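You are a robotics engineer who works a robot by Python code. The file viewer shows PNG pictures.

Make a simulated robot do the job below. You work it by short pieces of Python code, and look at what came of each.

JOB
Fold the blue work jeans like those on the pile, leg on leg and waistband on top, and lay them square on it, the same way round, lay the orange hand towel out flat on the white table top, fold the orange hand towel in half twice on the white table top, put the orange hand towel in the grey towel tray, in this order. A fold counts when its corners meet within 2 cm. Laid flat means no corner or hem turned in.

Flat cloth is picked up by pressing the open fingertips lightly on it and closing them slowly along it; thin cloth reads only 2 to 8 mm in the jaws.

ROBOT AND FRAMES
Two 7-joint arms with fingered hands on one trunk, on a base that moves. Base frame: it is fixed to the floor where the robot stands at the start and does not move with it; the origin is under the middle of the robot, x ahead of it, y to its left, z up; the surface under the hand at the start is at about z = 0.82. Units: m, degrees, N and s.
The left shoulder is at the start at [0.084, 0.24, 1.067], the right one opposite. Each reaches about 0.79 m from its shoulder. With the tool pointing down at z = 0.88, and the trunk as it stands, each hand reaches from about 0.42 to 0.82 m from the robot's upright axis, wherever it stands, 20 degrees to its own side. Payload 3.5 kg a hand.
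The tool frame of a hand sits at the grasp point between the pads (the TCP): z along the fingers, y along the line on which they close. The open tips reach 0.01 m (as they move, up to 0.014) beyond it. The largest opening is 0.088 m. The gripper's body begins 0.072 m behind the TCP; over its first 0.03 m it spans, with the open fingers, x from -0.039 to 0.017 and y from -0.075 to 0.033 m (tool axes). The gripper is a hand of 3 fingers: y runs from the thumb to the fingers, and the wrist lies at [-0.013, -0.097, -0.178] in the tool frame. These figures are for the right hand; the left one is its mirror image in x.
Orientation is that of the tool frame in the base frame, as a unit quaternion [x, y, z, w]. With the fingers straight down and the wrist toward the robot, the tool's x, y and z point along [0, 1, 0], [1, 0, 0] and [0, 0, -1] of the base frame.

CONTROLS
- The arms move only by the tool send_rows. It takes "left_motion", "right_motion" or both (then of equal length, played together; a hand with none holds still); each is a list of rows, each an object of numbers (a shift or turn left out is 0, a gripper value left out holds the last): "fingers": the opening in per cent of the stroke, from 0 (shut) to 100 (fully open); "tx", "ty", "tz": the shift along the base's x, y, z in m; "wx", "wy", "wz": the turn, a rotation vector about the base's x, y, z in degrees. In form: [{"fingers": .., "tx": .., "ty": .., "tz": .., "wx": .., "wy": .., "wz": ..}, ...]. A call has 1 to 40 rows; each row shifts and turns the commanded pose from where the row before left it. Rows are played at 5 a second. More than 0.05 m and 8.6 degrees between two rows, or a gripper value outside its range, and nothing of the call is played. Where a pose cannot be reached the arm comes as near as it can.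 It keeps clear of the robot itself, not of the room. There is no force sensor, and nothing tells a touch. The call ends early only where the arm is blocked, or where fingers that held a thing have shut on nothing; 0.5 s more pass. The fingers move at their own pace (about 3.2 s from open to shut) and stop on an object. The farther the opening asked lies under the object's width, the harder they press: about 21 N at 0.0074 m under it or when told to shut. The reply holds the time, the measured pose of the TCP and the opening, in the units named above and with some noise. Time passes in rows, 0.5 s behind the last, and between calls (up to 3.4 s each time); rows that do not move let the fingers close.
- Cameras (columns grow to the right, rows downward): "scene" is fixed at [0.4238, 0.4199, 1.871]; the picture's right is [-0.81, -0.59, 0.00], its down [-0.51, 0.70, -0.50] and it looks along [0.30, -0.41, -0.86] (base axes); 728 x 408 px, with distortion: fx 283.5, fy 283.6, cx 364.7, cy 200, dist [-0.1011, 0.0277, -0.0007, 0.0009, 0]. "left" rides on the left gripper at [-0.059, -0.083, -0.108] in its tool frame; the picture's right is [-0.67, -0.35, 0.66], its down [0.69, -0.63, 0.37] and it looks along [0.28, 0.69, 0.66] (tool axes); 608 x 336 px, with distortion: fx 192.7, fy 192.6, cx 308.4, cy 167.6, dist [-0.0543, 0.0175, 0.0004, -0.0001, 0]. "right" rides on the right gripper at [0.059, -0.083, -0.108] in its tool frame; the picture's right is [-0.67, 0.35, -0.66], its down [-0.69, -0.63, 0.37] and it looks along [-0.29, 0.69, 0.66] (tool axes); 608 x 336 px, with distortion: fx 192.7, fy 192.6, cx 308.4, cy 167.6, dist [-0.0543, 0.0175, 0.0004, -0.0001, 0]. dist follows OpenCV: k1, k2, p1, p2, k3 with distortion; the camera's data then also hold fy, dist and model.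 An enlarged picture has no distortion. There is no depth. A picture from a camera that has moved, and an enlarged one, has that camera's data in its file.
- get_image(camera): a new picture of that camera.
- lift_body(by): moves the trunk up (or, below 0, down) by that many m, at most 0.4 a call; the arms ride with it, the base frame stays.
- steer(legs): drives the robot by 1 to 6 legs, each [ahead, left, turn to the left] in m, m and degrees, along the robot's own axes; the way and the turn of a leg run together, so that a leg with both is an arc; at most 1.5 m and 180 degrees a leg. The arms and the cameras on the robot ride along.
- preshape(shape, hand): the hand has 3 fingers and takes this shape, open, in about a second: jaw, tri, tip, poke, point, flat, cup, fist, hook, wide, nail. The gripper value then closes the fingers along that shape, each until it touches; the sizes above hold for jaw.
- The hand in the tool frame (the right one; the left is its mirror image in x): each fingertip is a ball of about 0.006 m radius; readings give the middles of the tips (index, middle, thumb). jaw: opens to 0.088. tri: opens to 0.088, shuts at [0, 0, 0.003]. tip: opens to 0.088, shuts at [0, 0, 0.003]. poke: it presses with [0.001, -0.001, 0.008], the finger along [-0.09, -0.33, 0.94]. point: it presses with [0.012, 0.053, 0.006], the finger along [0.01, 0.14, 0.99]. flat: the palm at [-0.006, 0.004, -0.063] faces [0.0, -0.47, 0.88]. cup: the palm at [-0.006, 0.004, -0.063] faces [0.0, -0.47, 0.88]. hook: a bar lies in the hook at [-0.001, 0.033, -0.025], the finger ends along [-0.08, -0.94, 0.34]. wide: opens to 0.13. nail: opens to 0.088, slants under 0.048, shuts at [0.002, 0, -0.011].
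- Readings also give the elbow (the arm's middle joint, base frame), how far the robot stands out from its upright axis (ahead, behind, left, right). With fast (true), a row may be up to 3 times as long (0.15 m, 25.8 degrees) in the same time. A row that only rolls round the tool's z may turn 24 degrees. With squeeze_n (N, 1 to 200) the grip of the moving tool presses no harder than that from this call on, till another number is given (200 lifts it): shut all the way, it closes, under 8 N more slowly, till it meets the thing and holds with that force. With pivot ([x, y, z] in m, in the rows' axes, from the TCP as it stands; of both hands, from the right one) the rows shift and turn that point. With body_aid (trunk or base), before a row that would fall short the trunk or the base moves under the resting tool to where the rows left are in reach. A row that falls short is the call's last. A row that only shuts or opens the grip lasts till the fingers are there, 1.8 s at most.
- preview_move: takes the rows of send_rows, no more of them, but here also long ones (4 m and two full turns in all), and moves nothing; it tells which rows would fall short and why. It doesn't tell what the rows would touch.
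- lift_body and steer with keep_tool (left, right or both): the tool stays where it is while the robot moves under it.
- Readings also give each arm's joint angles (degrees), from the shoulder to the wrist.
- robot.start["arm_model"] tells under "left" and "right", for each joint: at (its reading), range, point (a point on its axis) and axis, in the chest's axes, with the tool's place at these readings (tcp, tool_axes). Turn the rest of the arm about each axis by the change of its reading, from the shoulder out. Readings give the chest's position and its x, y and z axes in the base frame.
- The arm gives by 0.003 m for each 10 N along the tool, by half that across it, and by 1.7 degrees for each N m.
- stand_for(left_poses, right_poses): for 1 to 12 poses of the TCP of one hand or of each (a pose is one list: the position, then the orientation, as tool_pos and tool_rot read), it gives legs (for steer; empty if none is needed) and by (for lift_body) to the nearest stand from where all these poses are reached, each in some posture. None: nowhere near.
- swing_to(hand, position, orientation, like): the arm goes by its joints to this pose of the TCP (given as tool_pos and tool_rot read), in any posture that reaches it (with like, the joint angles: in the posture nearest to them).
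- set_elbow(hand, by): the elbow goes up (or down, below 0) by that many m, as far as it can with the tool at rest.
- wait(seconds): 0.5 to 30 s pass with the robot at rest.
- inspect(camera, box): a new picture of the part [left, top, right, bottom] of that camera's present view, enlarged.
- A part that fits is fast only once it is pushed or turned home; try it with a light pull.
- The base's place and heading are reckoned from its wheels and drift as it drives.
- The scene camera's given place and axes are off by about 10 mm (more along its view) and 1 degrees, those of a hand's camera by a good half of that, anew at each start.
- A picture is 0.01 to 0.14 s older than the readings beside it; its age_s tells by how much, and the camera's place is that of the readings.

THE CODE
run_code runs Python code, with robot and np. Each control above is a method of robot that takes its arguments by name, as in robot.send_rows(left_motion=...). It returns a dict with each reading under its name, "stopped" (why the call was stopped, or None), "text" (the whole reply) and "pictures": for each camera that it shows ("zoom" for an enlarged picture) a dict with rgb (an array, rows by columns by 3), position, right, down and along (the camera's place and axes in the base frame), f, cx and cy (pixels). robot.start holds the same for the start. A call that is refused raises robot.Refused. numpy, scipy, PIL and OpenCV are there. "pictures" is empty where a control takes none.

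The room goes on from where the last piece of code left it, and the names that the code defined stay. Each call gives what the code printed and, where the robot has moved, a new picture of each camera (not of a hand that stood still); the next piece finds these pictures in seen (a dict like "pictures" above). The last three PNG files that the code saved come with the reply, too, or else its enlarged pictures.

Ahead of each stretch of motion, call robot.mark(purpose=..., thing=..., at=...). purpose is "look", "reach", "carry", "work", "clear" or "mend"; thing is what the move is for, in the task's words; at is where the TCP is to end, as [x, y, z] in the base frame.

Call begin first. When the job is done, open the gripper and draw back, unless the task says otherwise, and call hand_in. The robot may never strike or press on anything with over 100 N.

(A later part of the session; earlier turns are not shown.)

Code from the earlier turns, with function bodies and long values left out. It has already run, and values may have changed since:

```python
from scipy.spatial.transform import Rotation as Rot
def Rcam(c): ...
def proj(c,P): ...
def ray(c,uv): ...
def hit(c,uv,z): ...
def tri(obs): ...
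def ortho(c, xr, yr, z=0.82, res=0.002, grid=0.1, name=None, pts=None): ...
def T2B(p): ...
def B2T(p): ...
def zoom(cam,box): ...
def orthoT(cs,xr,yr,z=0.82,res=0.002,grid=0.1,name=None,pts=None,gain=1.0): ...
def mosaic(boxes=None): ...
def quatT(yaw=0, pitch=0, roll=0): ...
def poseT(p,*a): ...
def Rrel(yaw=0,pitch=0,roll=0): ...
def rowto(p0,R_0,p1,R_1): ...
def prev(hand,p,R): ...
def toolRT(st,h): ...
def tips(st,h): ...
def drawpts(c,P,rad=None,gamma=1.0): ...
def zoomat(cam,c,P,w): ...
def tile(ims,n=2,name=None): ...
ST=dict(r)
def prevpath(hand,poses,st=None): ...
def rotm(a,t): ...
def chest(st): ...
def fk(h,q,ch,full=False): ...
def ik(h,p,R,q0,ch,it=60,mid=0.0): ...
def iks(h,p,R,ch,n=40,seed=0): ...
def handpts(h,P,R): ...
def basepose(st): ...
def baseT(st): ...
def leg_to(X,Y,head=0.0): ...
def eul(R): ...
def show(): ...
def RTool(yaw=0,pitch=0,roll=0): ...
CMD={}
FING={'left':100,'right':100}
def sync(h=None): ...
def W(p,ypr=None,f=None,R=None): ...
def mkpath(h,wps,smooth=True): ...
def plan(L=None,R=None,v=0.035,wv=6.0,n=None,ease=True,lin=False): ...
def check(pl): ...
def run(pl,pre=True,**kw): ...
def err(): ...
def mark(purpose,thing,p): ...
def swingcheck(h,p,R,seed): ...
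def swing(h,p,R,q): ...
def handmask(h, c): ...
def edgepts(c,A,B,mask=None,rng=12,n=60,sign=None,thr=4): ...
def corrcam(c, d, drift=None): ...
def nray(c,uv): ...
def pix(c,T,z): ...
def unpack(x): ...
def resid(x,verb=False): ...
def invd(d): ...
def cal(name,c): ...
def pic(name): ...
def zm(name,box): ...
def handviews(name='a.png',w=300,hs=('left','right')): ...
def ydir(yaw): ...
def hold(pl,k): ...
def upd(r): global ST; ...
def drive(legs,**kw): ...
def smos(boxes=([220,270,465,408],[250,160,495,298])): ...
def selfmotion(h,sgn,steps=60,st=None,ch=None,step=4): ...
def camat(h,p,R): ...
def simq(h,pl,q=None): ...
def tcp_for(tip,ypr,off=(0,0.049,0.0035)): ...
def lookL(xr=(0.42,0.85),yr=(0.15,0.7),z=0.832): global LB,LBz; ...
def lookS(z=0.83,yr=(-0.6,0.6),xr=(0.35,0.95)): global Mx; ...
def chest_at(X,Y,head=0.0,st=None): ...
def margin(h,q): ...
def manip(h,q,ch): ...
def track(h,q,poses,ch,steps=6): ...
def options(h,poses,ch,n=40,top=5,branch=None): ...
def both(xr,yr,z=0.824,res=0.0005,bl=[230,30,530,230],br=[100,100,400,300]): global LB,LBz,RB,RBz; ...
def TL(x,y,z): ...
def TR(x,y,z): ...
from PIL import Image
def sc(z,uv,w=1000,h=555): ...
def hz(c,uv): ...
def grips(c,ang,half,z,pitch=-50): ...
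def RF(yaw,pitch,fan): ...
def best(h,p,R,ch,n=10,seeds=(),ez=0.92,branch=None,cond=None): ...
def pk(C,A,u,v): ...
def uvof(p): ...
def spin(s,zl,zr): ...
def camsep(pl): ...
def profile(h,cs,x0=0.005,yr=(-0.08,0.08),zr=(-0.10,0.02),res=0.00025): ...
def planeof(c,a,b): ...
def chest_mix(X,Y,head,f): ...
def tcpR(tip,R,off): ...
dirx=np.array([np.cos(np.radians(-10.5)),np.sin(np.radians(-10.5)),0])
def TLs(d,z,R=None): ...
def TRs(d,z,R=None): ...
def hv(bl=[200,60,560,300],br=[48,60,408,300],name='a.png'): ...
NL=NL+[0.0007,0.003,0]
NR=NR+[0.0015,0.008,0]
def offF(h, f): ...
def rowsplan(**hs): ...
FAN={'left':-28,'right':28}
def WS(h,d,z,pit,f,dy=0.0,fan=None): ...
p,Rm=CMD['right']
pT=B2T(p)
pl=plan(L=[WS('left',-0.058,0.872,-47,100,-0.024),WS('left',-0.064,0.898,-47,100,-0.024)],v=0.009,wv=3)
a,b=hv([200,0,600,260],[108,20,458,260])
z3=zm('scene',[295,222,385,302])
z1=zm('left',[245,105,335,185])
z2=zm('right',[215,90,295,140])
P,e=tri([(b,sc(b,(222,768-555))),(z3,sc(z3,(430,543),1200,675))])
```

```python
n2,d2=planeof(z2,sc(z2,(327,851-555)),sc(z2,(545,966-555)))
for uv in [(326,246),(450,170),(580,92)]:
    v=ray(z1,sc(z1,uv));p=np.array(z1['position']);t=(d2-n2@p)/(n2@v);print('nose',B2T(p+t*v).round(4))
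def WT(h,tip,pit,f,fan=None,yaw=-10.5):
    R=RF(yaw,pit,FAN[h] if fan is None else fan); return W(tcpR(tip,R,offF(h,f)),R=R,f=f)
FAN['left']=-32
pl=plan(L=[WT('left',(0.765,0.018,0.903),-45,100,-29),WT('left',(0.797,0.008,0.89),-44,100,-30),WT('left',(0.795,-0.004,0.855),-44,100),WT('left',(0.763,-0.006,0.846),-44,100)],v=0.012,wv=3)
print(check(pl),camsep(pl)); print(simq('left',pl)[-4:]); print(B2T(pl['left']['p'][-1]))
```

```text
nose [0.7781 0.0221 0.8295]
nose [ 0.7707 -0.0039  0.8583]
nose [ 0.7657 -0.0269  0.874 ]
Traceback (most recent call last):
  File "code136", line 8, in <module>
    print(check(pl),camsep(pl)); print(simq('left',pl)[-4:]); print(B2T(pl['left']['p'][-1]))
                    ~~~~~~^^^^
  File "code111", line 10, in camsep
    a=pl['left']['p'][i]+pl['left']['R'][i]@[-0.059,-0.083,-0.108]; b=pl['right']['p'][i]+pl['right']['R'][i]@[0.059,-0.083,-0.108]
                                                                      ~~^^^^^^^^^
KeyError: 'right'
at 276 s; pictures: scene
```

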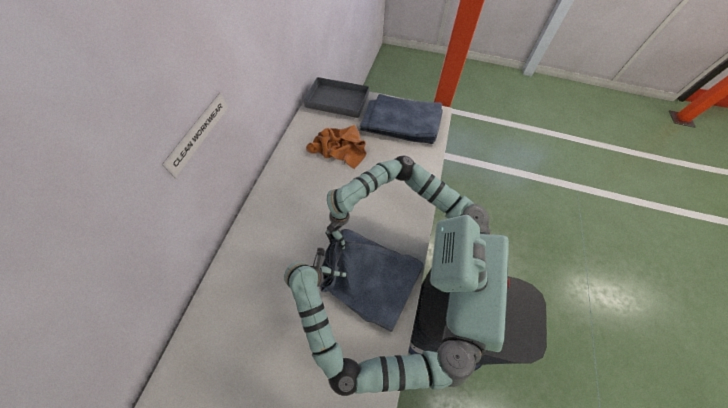

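```python
P,e=tri([(z1,sc(z1,(326,246))),(z2,sc(z2,(327,296)))]);print(B2T(P).round(4),e)
print(B2T(np.array(z1['position'])),B2T(np.array(z2['position'])))
for z in (0.83,0.85,0.87,0.89): print(z,B2T(hit(z1,sc(z1,(326,246)),z)).round(3),B2T(hit(z2,sc(z2,(327,296)),z)).round(3))
def camsep(pl):
    out=[];N=len(next(iter(pl.values()))['p'])
    g=lambda h,i:(pl[h]['p'][i],pl[h]['R'][i]) if h in pl else CMD[h]
    for i in range(N):
        (p,Q),(p2,Q2)=g('left',i),g('right',i)
        out.append(round(float(np.linalg.norm(p+Q@[-0.059,-0.083,-0.108]-p2-Q2@[0.059,-0.083,-0.108])),3))
    return out
print(check(pl),camsep(pl)); print(simq('left',pl)[-6:]); print(B2T(pl['left']['p'][-1]))
z3=zm('scene',[305,250,345,290]); drawpts(z3,[P],0.003,gamma=0.5).resize((1200,675),Image.LANCZOS).save('b.png')
```

```text
[0.7679 0.0189 0.8886] [0.0006233307273007289, 0.0006233307273006784]
[0.73187442 0.00836908 1.08248236] [ 0.72982815 -0.05696879  1.08370595]
0.83 [0.778 0.022 0.83 ] [0.78  0.042 0.83 ]
0.85 [0.774 0.021 0.85 ] [0.776 0.034 0.85 ]
0.87 [0.771 0.02  0.87 ] [0.772 0.026 0.87 ]
0.89 [0.767 0.019 0.89 ] [0.768 0.018 0.89 ]
['every row is in reach'] [0.066, 0.068, 0.07, 0.074, 0.078, 0.084, 0.086, 0.086, 0.087, 0.091, 0.09, 0.085, 0.081, 0.079]
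[(array([ 104.,   38.,  -47.,   60.,  140., -123.,   99.]), array([0.59, 0.25, 0.99]), np.float64(0.165), np.float64(0.0)), (array([ 102.,   38.,  -47.,   61.,  139., -121.,   98.]), array([0.59, 0.25, 0.98]), np.float64(0.161), np.float64(0.0002)), (array([ 101.,   38.,  -47.,   63.,  138., -120.,   99.]), array([0.59, 0.25, 0.97]), np.float64(0.156), np.float64(0.0001)), (array([ 100.,   40.,  -47.,   68.,  138., -119.,  101.]), array([0.59, 0.26, 0.97]), np.float64(0.151), np.float64(0.0)), (array([  99.,   41.,  -46.,   72.,  138., -118.,  103.]), array([0.58, 0.27, 0.96]), np.float64(0.148), np.float64(0.0)), (array([  98.,   42.,  -46.,   74.,  138., -117.,  104.]), array([0.58, 0.28, 0.96]), np.float64(0.146), np.float64(0.0001))]
[ 0.73170398 -0.006453    0.88556748]
at 280 s; pictures: scene, b.png
```

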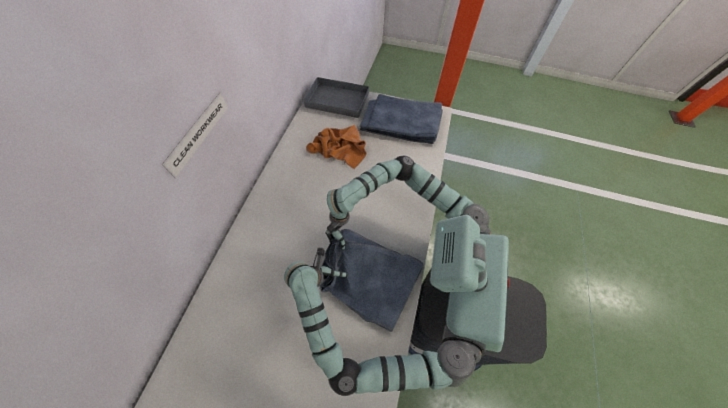

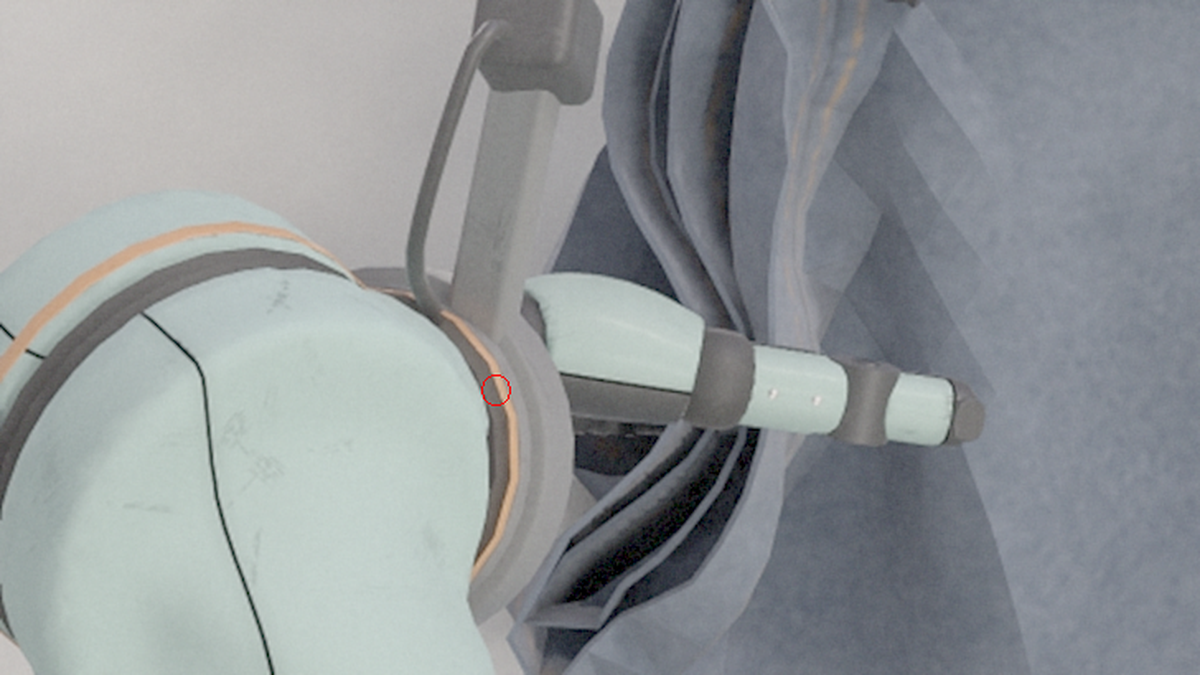

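```python
mark('mend','blue work jeans',(0.732,-0.006,0.885))
pl=plan(L=[WT('left',(0.765,0.02,0.912),-45,100,-29),WT('left',(0.799,0.010,0.895),-44,100,-30),WT('left',(0.797,-0.004,0.853),-44,100),WT('left',(0.765,-0.006,0.844),-44,100)],v=0.012,wv=3)
run(pl); print(B2T(tips(ST,'left')).round(4)); err()
a,b=hv([200,0,600,260],[108,20,458,260])
z3=zm('scene',[295,222,385,302]); drawpts(z3,tips(ST,'left'),0.006,gamma=0.55).resize((1200,675),Image.LANCZOS).save('b.png')
```

```text
[[ 7.695e-01 -1.630e-02  8.484e-01]
 [ 7.657e-01 -4.700e-03  8.429e-01]
 [ 6.971e-01  9.000e-04  9.162e-01]]
left meas-cmd mm [ 0.2  1.4 -0.7]
right meas-cmd mm [-0.3 -0.2 -0.1]
at 286 s; pictures: scene, left, a.png, b.png
```

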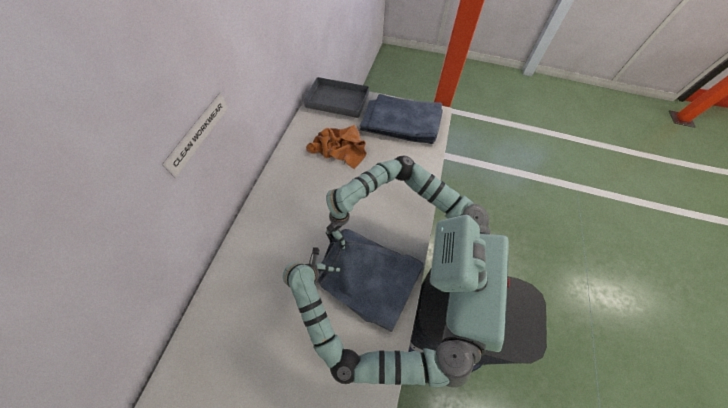

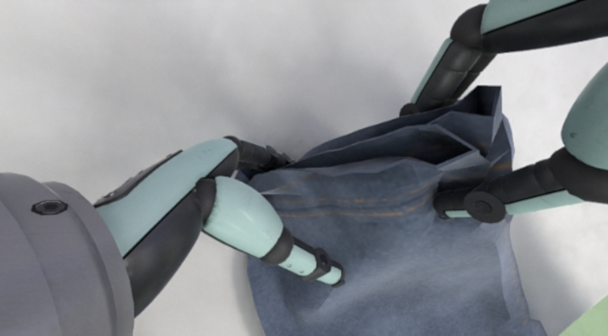

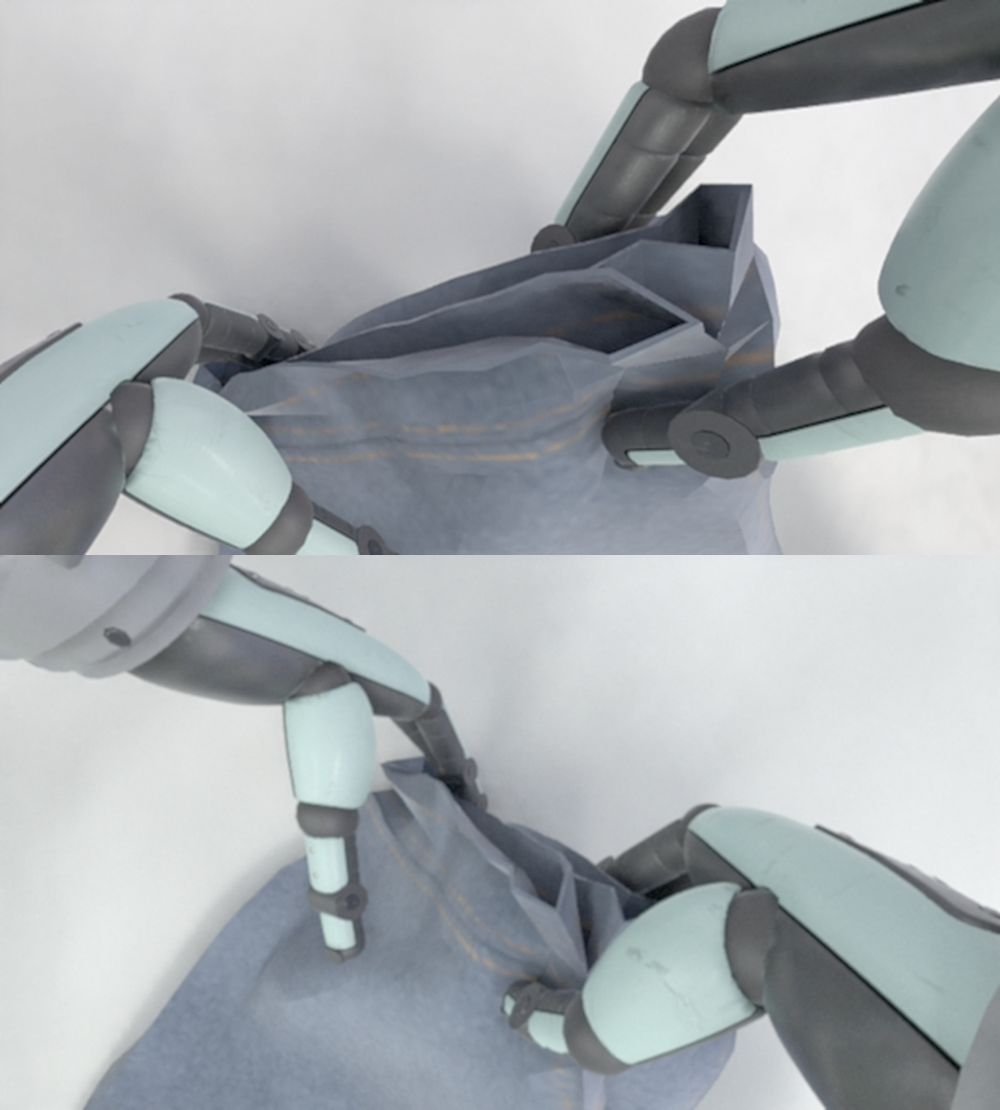

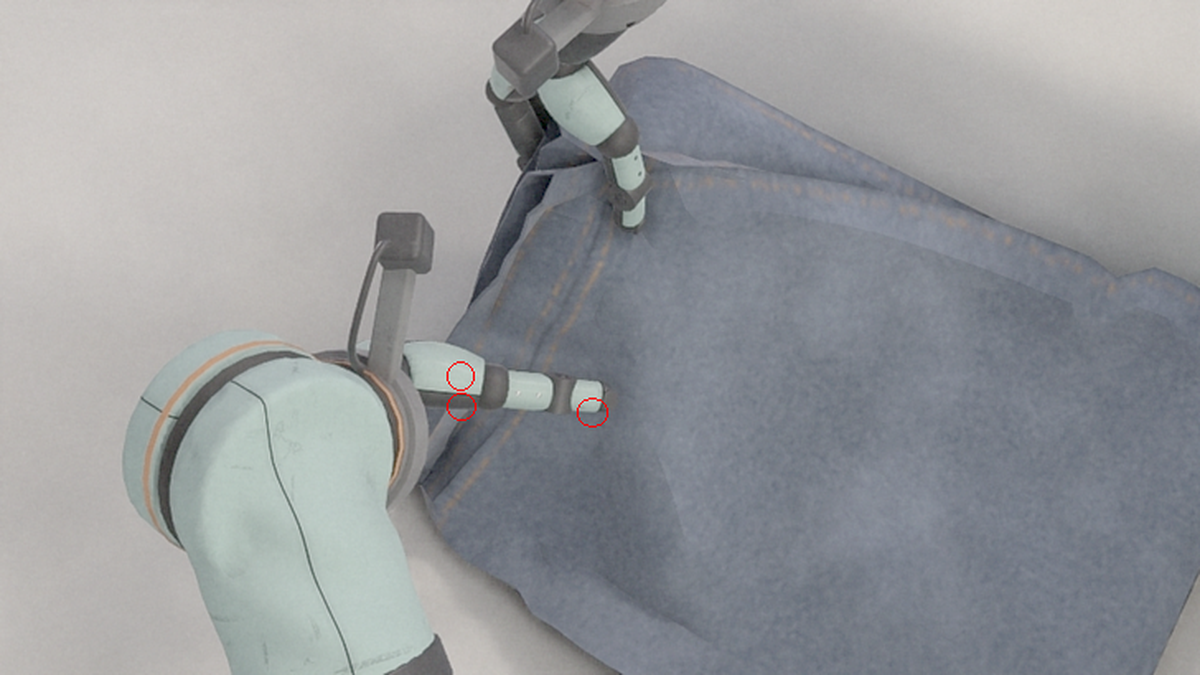

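```python
p,Rm=CMD['right']; pT=B2T(p)
pl=plan(L=[WT('left',(0.768,-0.006,0.836),-44,100),WT('left',(0.760,-0.008,0.836),-44,100)],R=[W(pT+[0,0.002,0.022],R=RF(-10.5,-38,23)),W(pT+[0,0.004,0.04],R=RF(-10.5,-36,26))],v=0.008,wv=3)
print(check(pl),camsep(pl)); run(pl); show(); print(B2T(tips(ST,'left')).round(4)); err()
a,b=hv([200,20,600,280],[108,20,458,260])
z3=zm('scene',[295,222,385,302]); drawpts(z3,tips(ST,'left'),0.006,gamma=0.55).resize((1200,675),Image.LANCZOS).save('b.png')
```

```text
['every row is in reach'] [0.084, 0.091, 0.099, 0.107, 0.114, 0.119, 0.123, 0.124]
t 291.2 base (array([ 0.1484, -0.0402]), np.float64(0.5)) chest z 0.9819
left [ 0.7296 -0.0066  0.875 ] ypr [ 12.6 -48.3 -22.3] gap 0.0859 q [96, 42, -46, 76, 136, -117, 104] elb [0.58 0.28 0.96] 
    tips [[-0.0045, 0.0506, 0.0019], [0.0089, 0.0502, 0.0031], [0.0003, -0.0515, 0.001]]
right [ 0.7126 -0.0653  0.9784] ypr [-26.7 -39.1  20.5] gap 0.0308 q [119, 54, -63, 88, 139, -105, 124] elb [ 0.56 -0.39  1.07] 
    tips [[0.0054, 0.0335, 0.0059], [-0.0098, 0.0117, 0.0049], [0.0029, -0.0089, 0.0008]]
[[ 0.7652 -0.0181  0.8406]
 [ 0.7614 -0.0065  0.835 ]
 [ 0.6922  0.      0.9098]]
left meas-cmd mm [ 0.9  1.8 -0.6]
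right meas-cmd mm [-0.   0.4 -0.5]
at 294 s; pictures: scene, right, left, a.png, b.png
```

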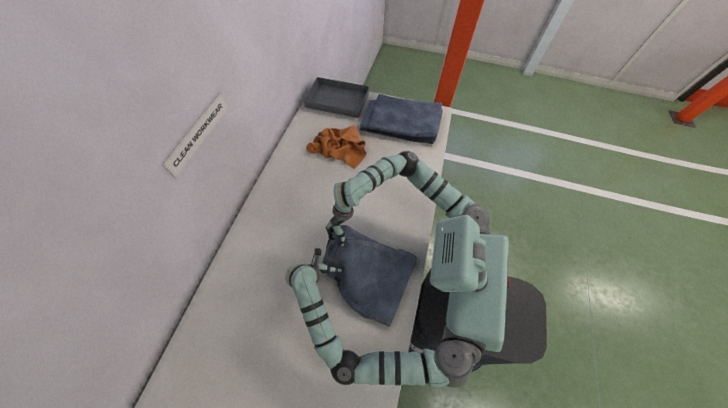

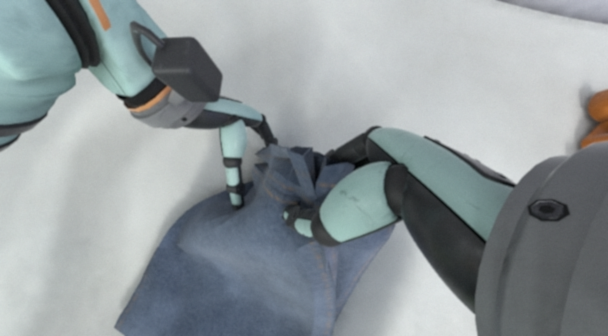

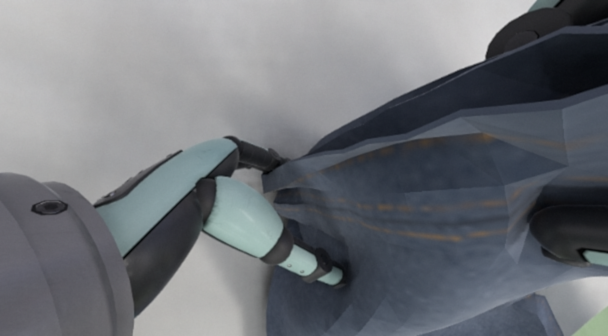

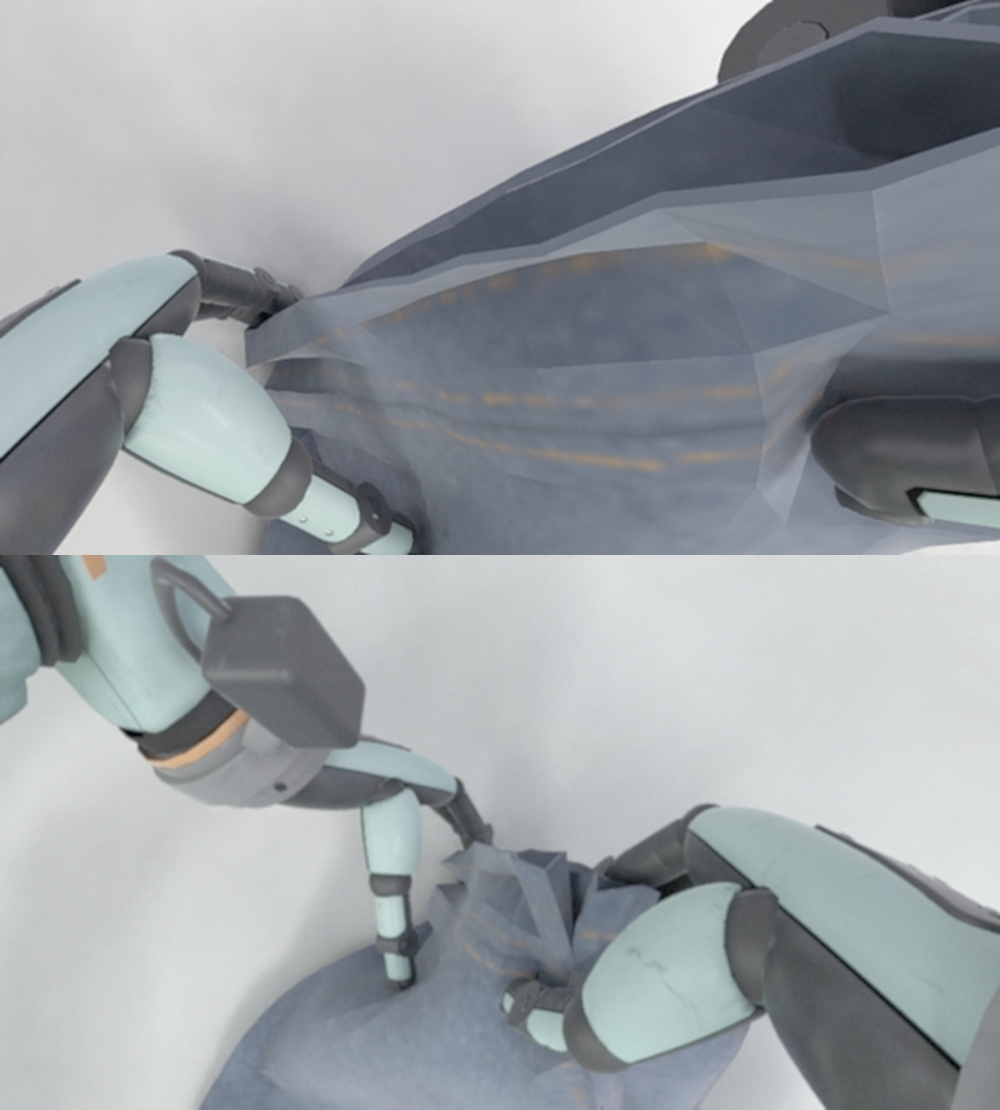

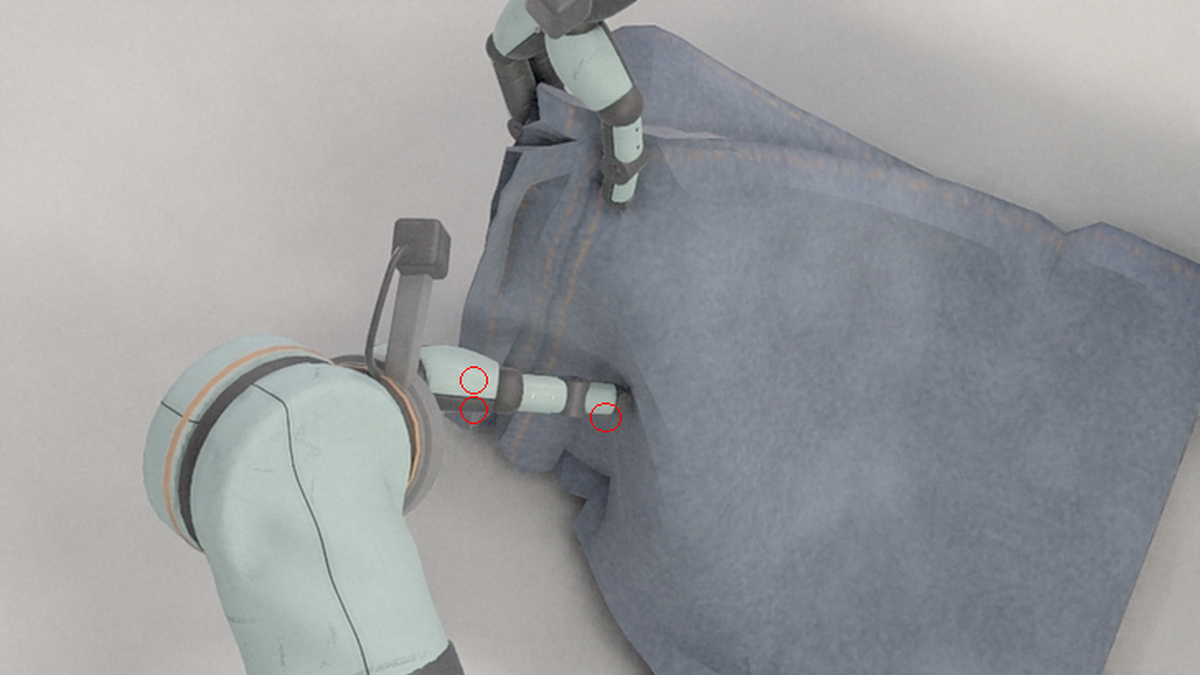

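```python
for u in [(245,332),(246,365),(268,388)]:
  for v in [(442,862-555),(470,845-555),(437,887-555)]:
    P,e=tri([(a,sc(a,u)),(b,sc(b,v))]);print(u,v,B2T(P).round(4),np.round(e,4))
for u,v in [((245,332),(440,412)),((246,365),(472,428)),((268,388),(500,450))]:
    P,e=tri([(a,sc(a,u)),(z3,sc(z3,v,1200,675))]);print('S',u,v,B2T(P).round(4),np.round(e,4))
z1=zm('left',[240,130,360,230]);z2=zm('right',[215,120,335,220])
tile([drawpts(z,tips(ST,'left'),0.006,gamma=0.5).resize((1000,555),Image.LANCZOS) for z in (z1,z2)],1,'a.png')
```

```text
(245, 332) (442, 307) [0.7639 0.0108 0.8707] [0.0064 0.0064]
(245, 332) (470, 290) [0.7742 0.0077 0.8525] [0.0041 0.0041]
(245, 332) (437, 332) [0.7556 0.0083 0.8777] [0.0136 0.0136]
(246, 365) (442, 307) [0.7597 0.0167 0.859 ] [0.0001 0.0001]
(246, 365) (470, 290) [7.626e-01 6.000e-04 9.046e-01] [0.0093 0.0093]
(246, 365) (437, 332) [0.7555 0.0319 0.7872] [0.0061 0.0061]
(268, 388) (442, 307) [0.7515 0.0056 0.9037] [0.0027 0.0027]
(268, 388) (470, 290) [ 0.7556 -0.0071  0.939 ] [0.01 0.01]
(268, 388) (437, 332) [0.7456 0.0174 0.8461] [0.001 0.001]
S (245, 332) (440, 412) [0.7685 0.0076 0.8736] [0.0011 0.0011]
S (246, 365) (472, 428) [0.7556 0.0122 0.8748] [0.0043 0.0043]
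S (268, 388) (500, 450) [0.7438 0.0134 0.854 ] [0.0035 0.0035]
at 296 s; pictures: a.png
```

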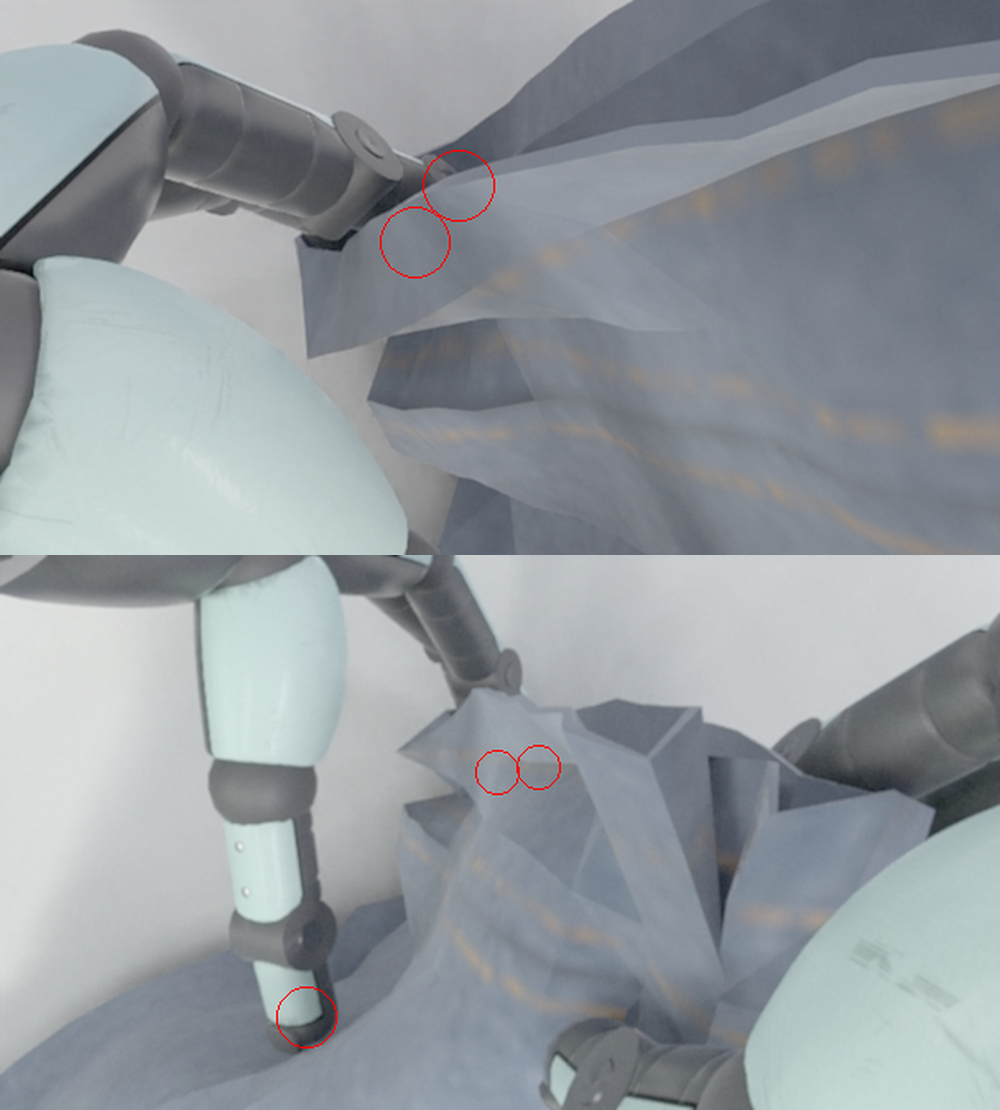

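```python
def RFR(yaw,pit,fan,rho):  # rho>0: thumb toward +Y
    return RTool(yaw,pit,0)@Rot.from_euler('z',rho,degrees=True).as_matrix()@Rot.from_euler('y',fan,degrees=True).as_matrix()
def WR(h,tip,pit,f,fan,rho,yaw=-10.5):
    R=RFR(yaw,pit,fan,rho); return W(tcpR(tip,R,offF(h,f)),R=R,f=f)
w=WR('left',(0.74,-0.025,0.87),-44,100,-28,22); print(B2T(w['p']+w['R']@[0,-0.05,0.002]),B2T(w['p']))
pl=plan(L=[WR('left',(0.755,-0.024,0.845),-44,100,-30,15),WR('left',(0.738,-0.032,0.862),-44,100,-28,22),WR('left',(0.735,-0.028,0.885),-44,100,-28,18)],v=0.01,wv=4)
print(check(pl),camsep(pl)); print(simq('left',pl)[-1])
```

```text
[0.68158801 0.01661856 0.93964314] [ 0.71257786 -0.00728898  0.90846528]
['every row is in reach'] [0.125, 0.126, 0.127, 0.127, 0.126, 0.122, 0.116, 0.109, 0.1, 0.094, 0.091]
(array([  99.,   40.,  -42.,   71.,  150., -124.,   94.]), array([0.59, 0.27, 0.97]), np.float64(0.149), np.float64(0.0))
at 297 s; pictures: scene
```

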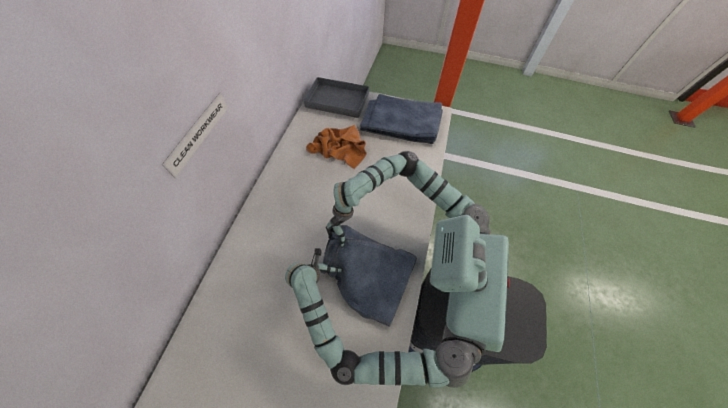

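```python
run(pl,pre=False); print(B2T(tips(ST,'left')).round(4)); err()
a,b=hv([200,20,600,280],[108,20,458,260])
z3=zm('scene',[295,222,385,302]); drawpts(z3,tips(ST,'left'),0.006,gamma=0.55).resize((1200,675),Image.LANCZOS).save('b.png')
```

```text
[[ 0.7353 -0.0376  0.8932]
 [ 0.7346 -0.026   0.8832]
 [ 0.6752  0.0094  0.9556]]
left meas-cmd mm [ 0.   2.  -0.7]
right meas-cmd mm [0.3 0.1 0.3]
at 302 s; pictures: scene, left, a.png, b.png
```

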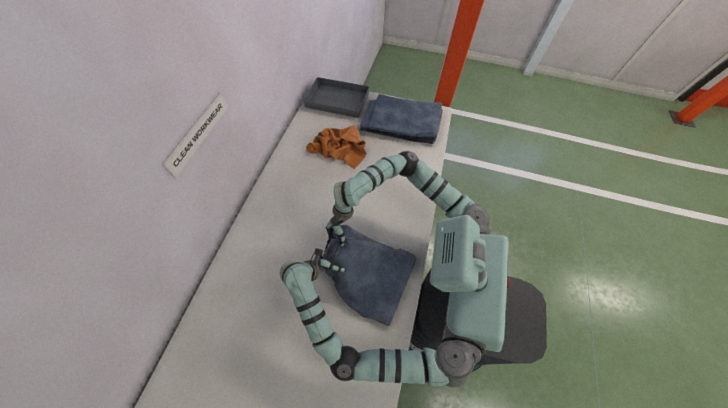

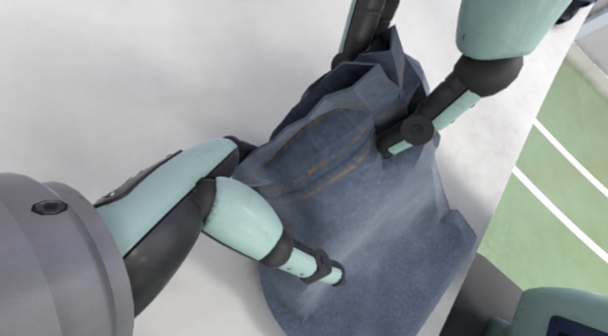

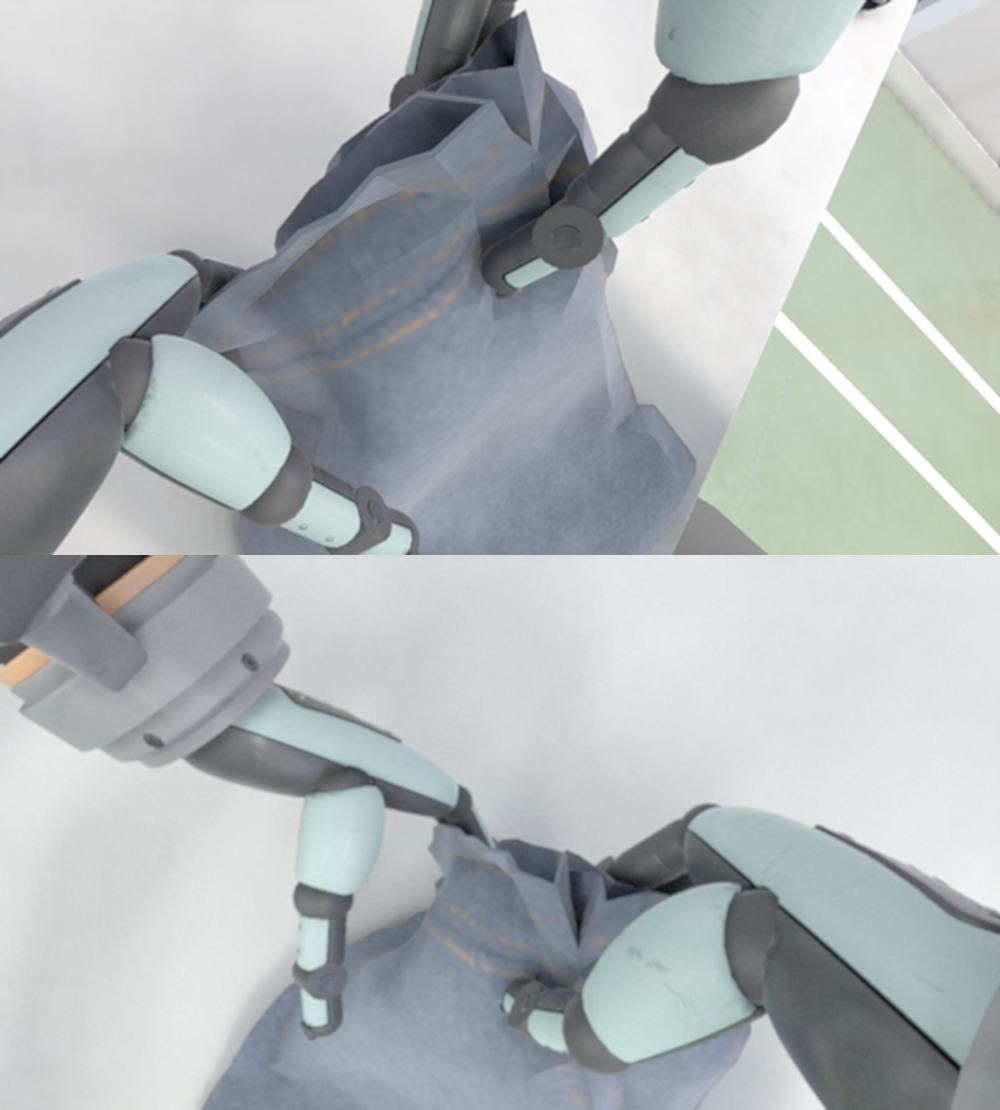

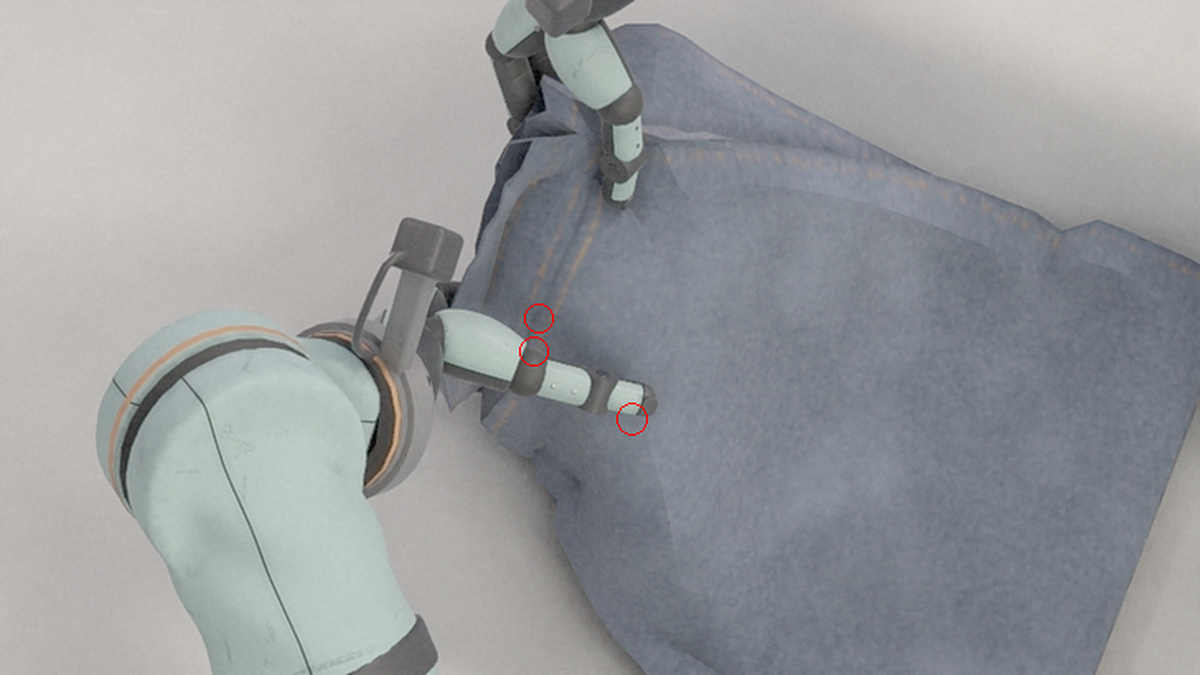

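```python
pl=plan(L=[W((0.710,-0.004,0.938),R=RFR(-10.5,-42,-29,12),f=100),W((0.712,0.002,0.950),R=RFR(-10.5,-41,-30,7),f=100)],n=4)
print(check(pl),camsep(pl)); run(pl,pre=False)
pl=plan(L=[W((0.713,0.004,0.962),R=RFR(-10.5,-39,-30,4),f=0)],n=10,ease=False)
for r_ in pl['left']['rows']: r_['fingers']=0
print(camsep(pl)); run(hold(pl,7),squeeze_n=13); show(); err()
a,b=hv([200,20,600,280],[108,20,458,260])
z3=zm('scene',[295,222,385,302]); drawpts(z3,tips(ST,'left'),0.006,gamma=0.55).resize((1200,675),Image.LANCZOS).save('b.png')
```

```text
['every row is in reach'] [0.088, 0.085, 0.082, 0.08]
[0.079, 0.078, 0.078, 0.077, 0.077, 0.076, 0.075, 0.075, 0.074, 0.074]
t 310.6 base (array([ 0.1484, -0.0402]), np.float64(0.5)) chest z 0.9823
left [0.7133 0.0055 0.9612] ypr [  6.5 -44.  -25. ] gap 0.0004 q [105, 47, -45, 78, 146, -122, 106] elb [0.57 0.29 1.01] 
    tips [[-0.0063, 0.0029, 0.0039], [0.009, 0.0056, 0.0046], [-0.001, -0.015, 0.0028]]
right [ 0.7129 -0.0654  0.9791] ypr [-26.6 -38.9  20.6] gap 0.0308 q [119, 54, -63, 88, 139, -105, 124] elb [ 0.56 -0.39  1.07] 
    tips [[0.0054, 0.0335, 0.0059], [-0.0098, 0.0117, 0.0049], [0.0029, -0.0089, 0.0008]]
left meas-cmd mm [ 0.3  1.5 -0.8]
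right meas-cmd mm [0.3 0.3 0.2]
at 311 s; pictures: scene, left, a.png, b.png
```

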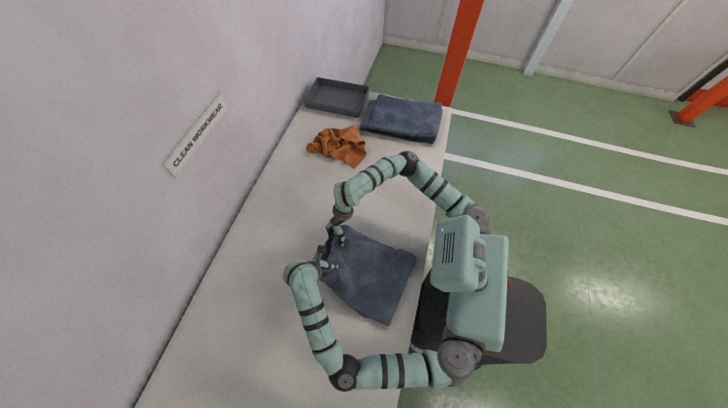

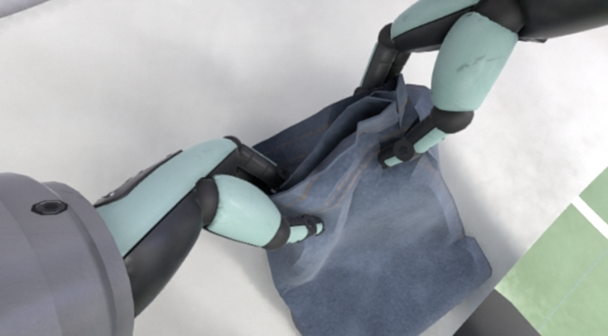

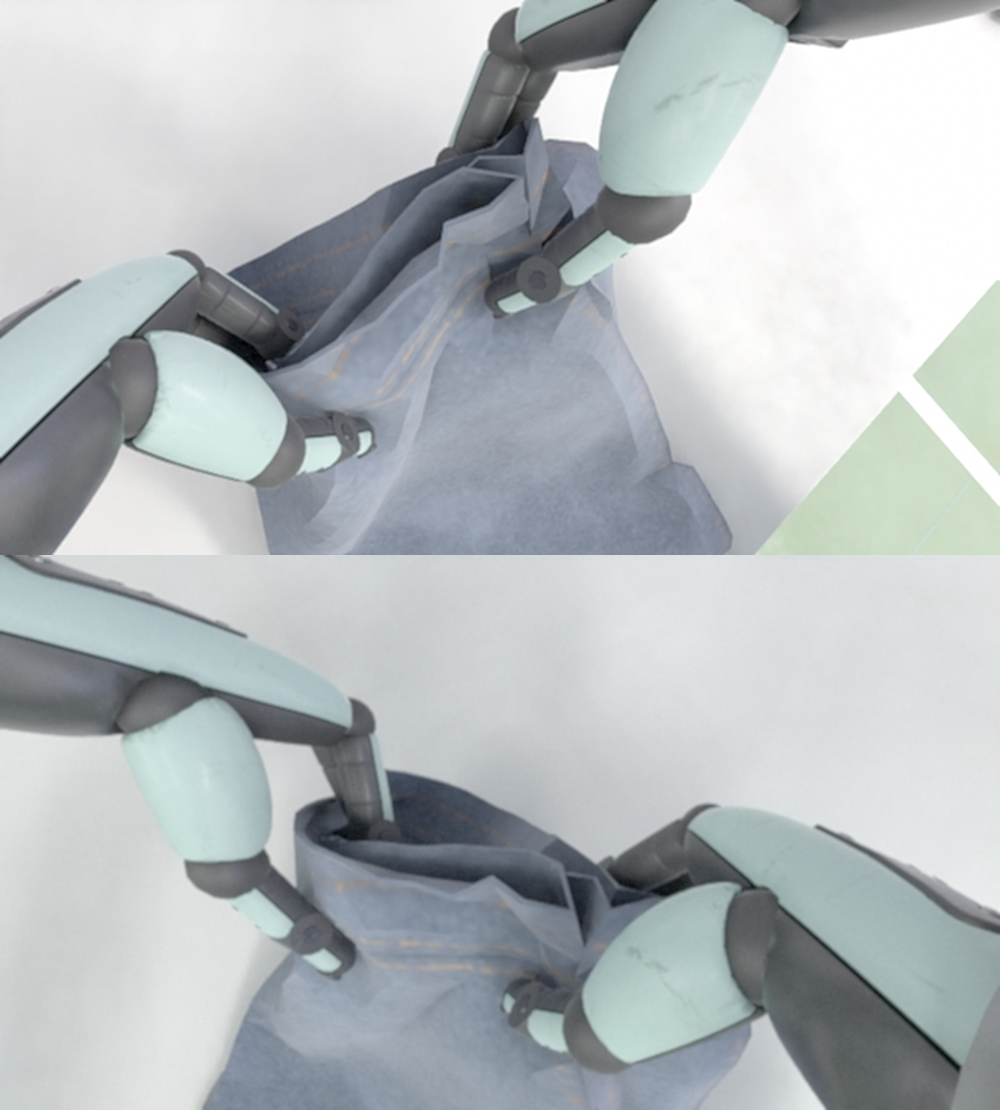

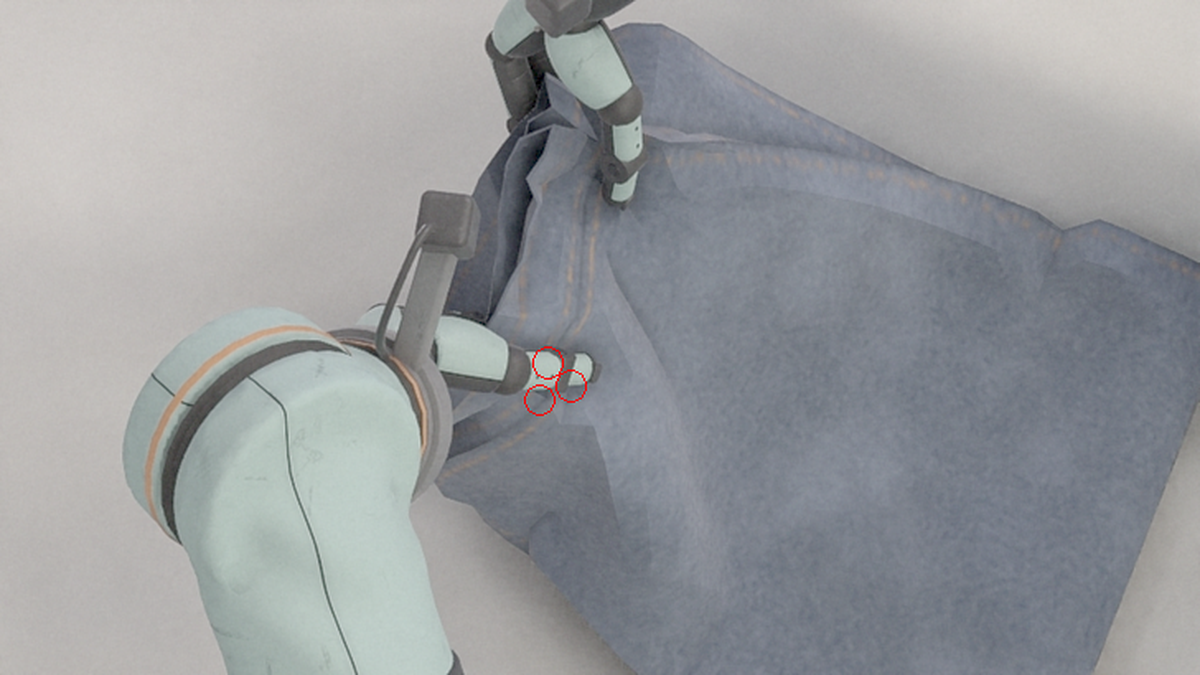

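```python
mark('mend','blue work jeans',(0.795,-0.005,0.96))
r=upd(robot.send_rows(left_motion=[dict(fingers=22)])); FING['left']=22
pl=plan(L=[W((0.745,0.012,0.985),R=RFR(-10.5,-41,-30,4),f=22),W((0.785,0.012,1.0),R=RFR(-10.5,-40,-30,6),f=40),W((0.803,0.0,0.985),R=RFR(-10.5,-38,-30,10),f=100)],v=0.012)
print(check(pl),camsep(pl),simq('left',pl)[-1]); run(hold(pl,3),pre=False); show()
a,b=hv([250,60,608,300],[108,20,458,260])
z3=zm('scene',[295,222,385,302]); drawpts(z3,tips(ST,'left'),0.006,gamma=0.55).resize((1200,675),Image.LANCZOS).save('b.png')
```

```text
['every row is in reach'] [0.075, 0.077, 0.082, 0.087, 0.093, 0.099, 0.107, 0.115, 0.121, 0.124, 0.124, 0.125] (array([ 121.,   27.,  -44.,   21.,  144., -133.,   77.]), array([0.59, 0.17, 1.06]), np.float64(0.19), np.float64(0.0001))
t 315.8 base (array([ 0.1484, -0.0402]), np.float64(0.5)) chest z 0.9823
left [8.064e-01 8.000e-04 9.852e-01] ypr [  1.9 -43.7 -28.9] gap 0.0819 q [122, 27, -45, 20, 144, -132, 76] elb [0.58 0.17 1.06] 
    tips [[-0.0049, 0.0475, 0.0025], [0.0089, 0.0494, 0.0039], [0.0006, -0.0502, 0.0015]]
right [ 0.713  -0.0657  0.979 ] ypr [-26.6 -38.9  20.5] gap 0.0308 q [119, 54, -63, 88, 139, -105, 124] elb [ 0.56 -0.39  1.07] 
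    tips [[0.0054, 0.0335, 0.0059], [-0.0098, 0.0117, 0.0049], [0.0029, -0.0089, 0.0008]]
at 318 s; pictures: scene, left, a.png, b.png
```

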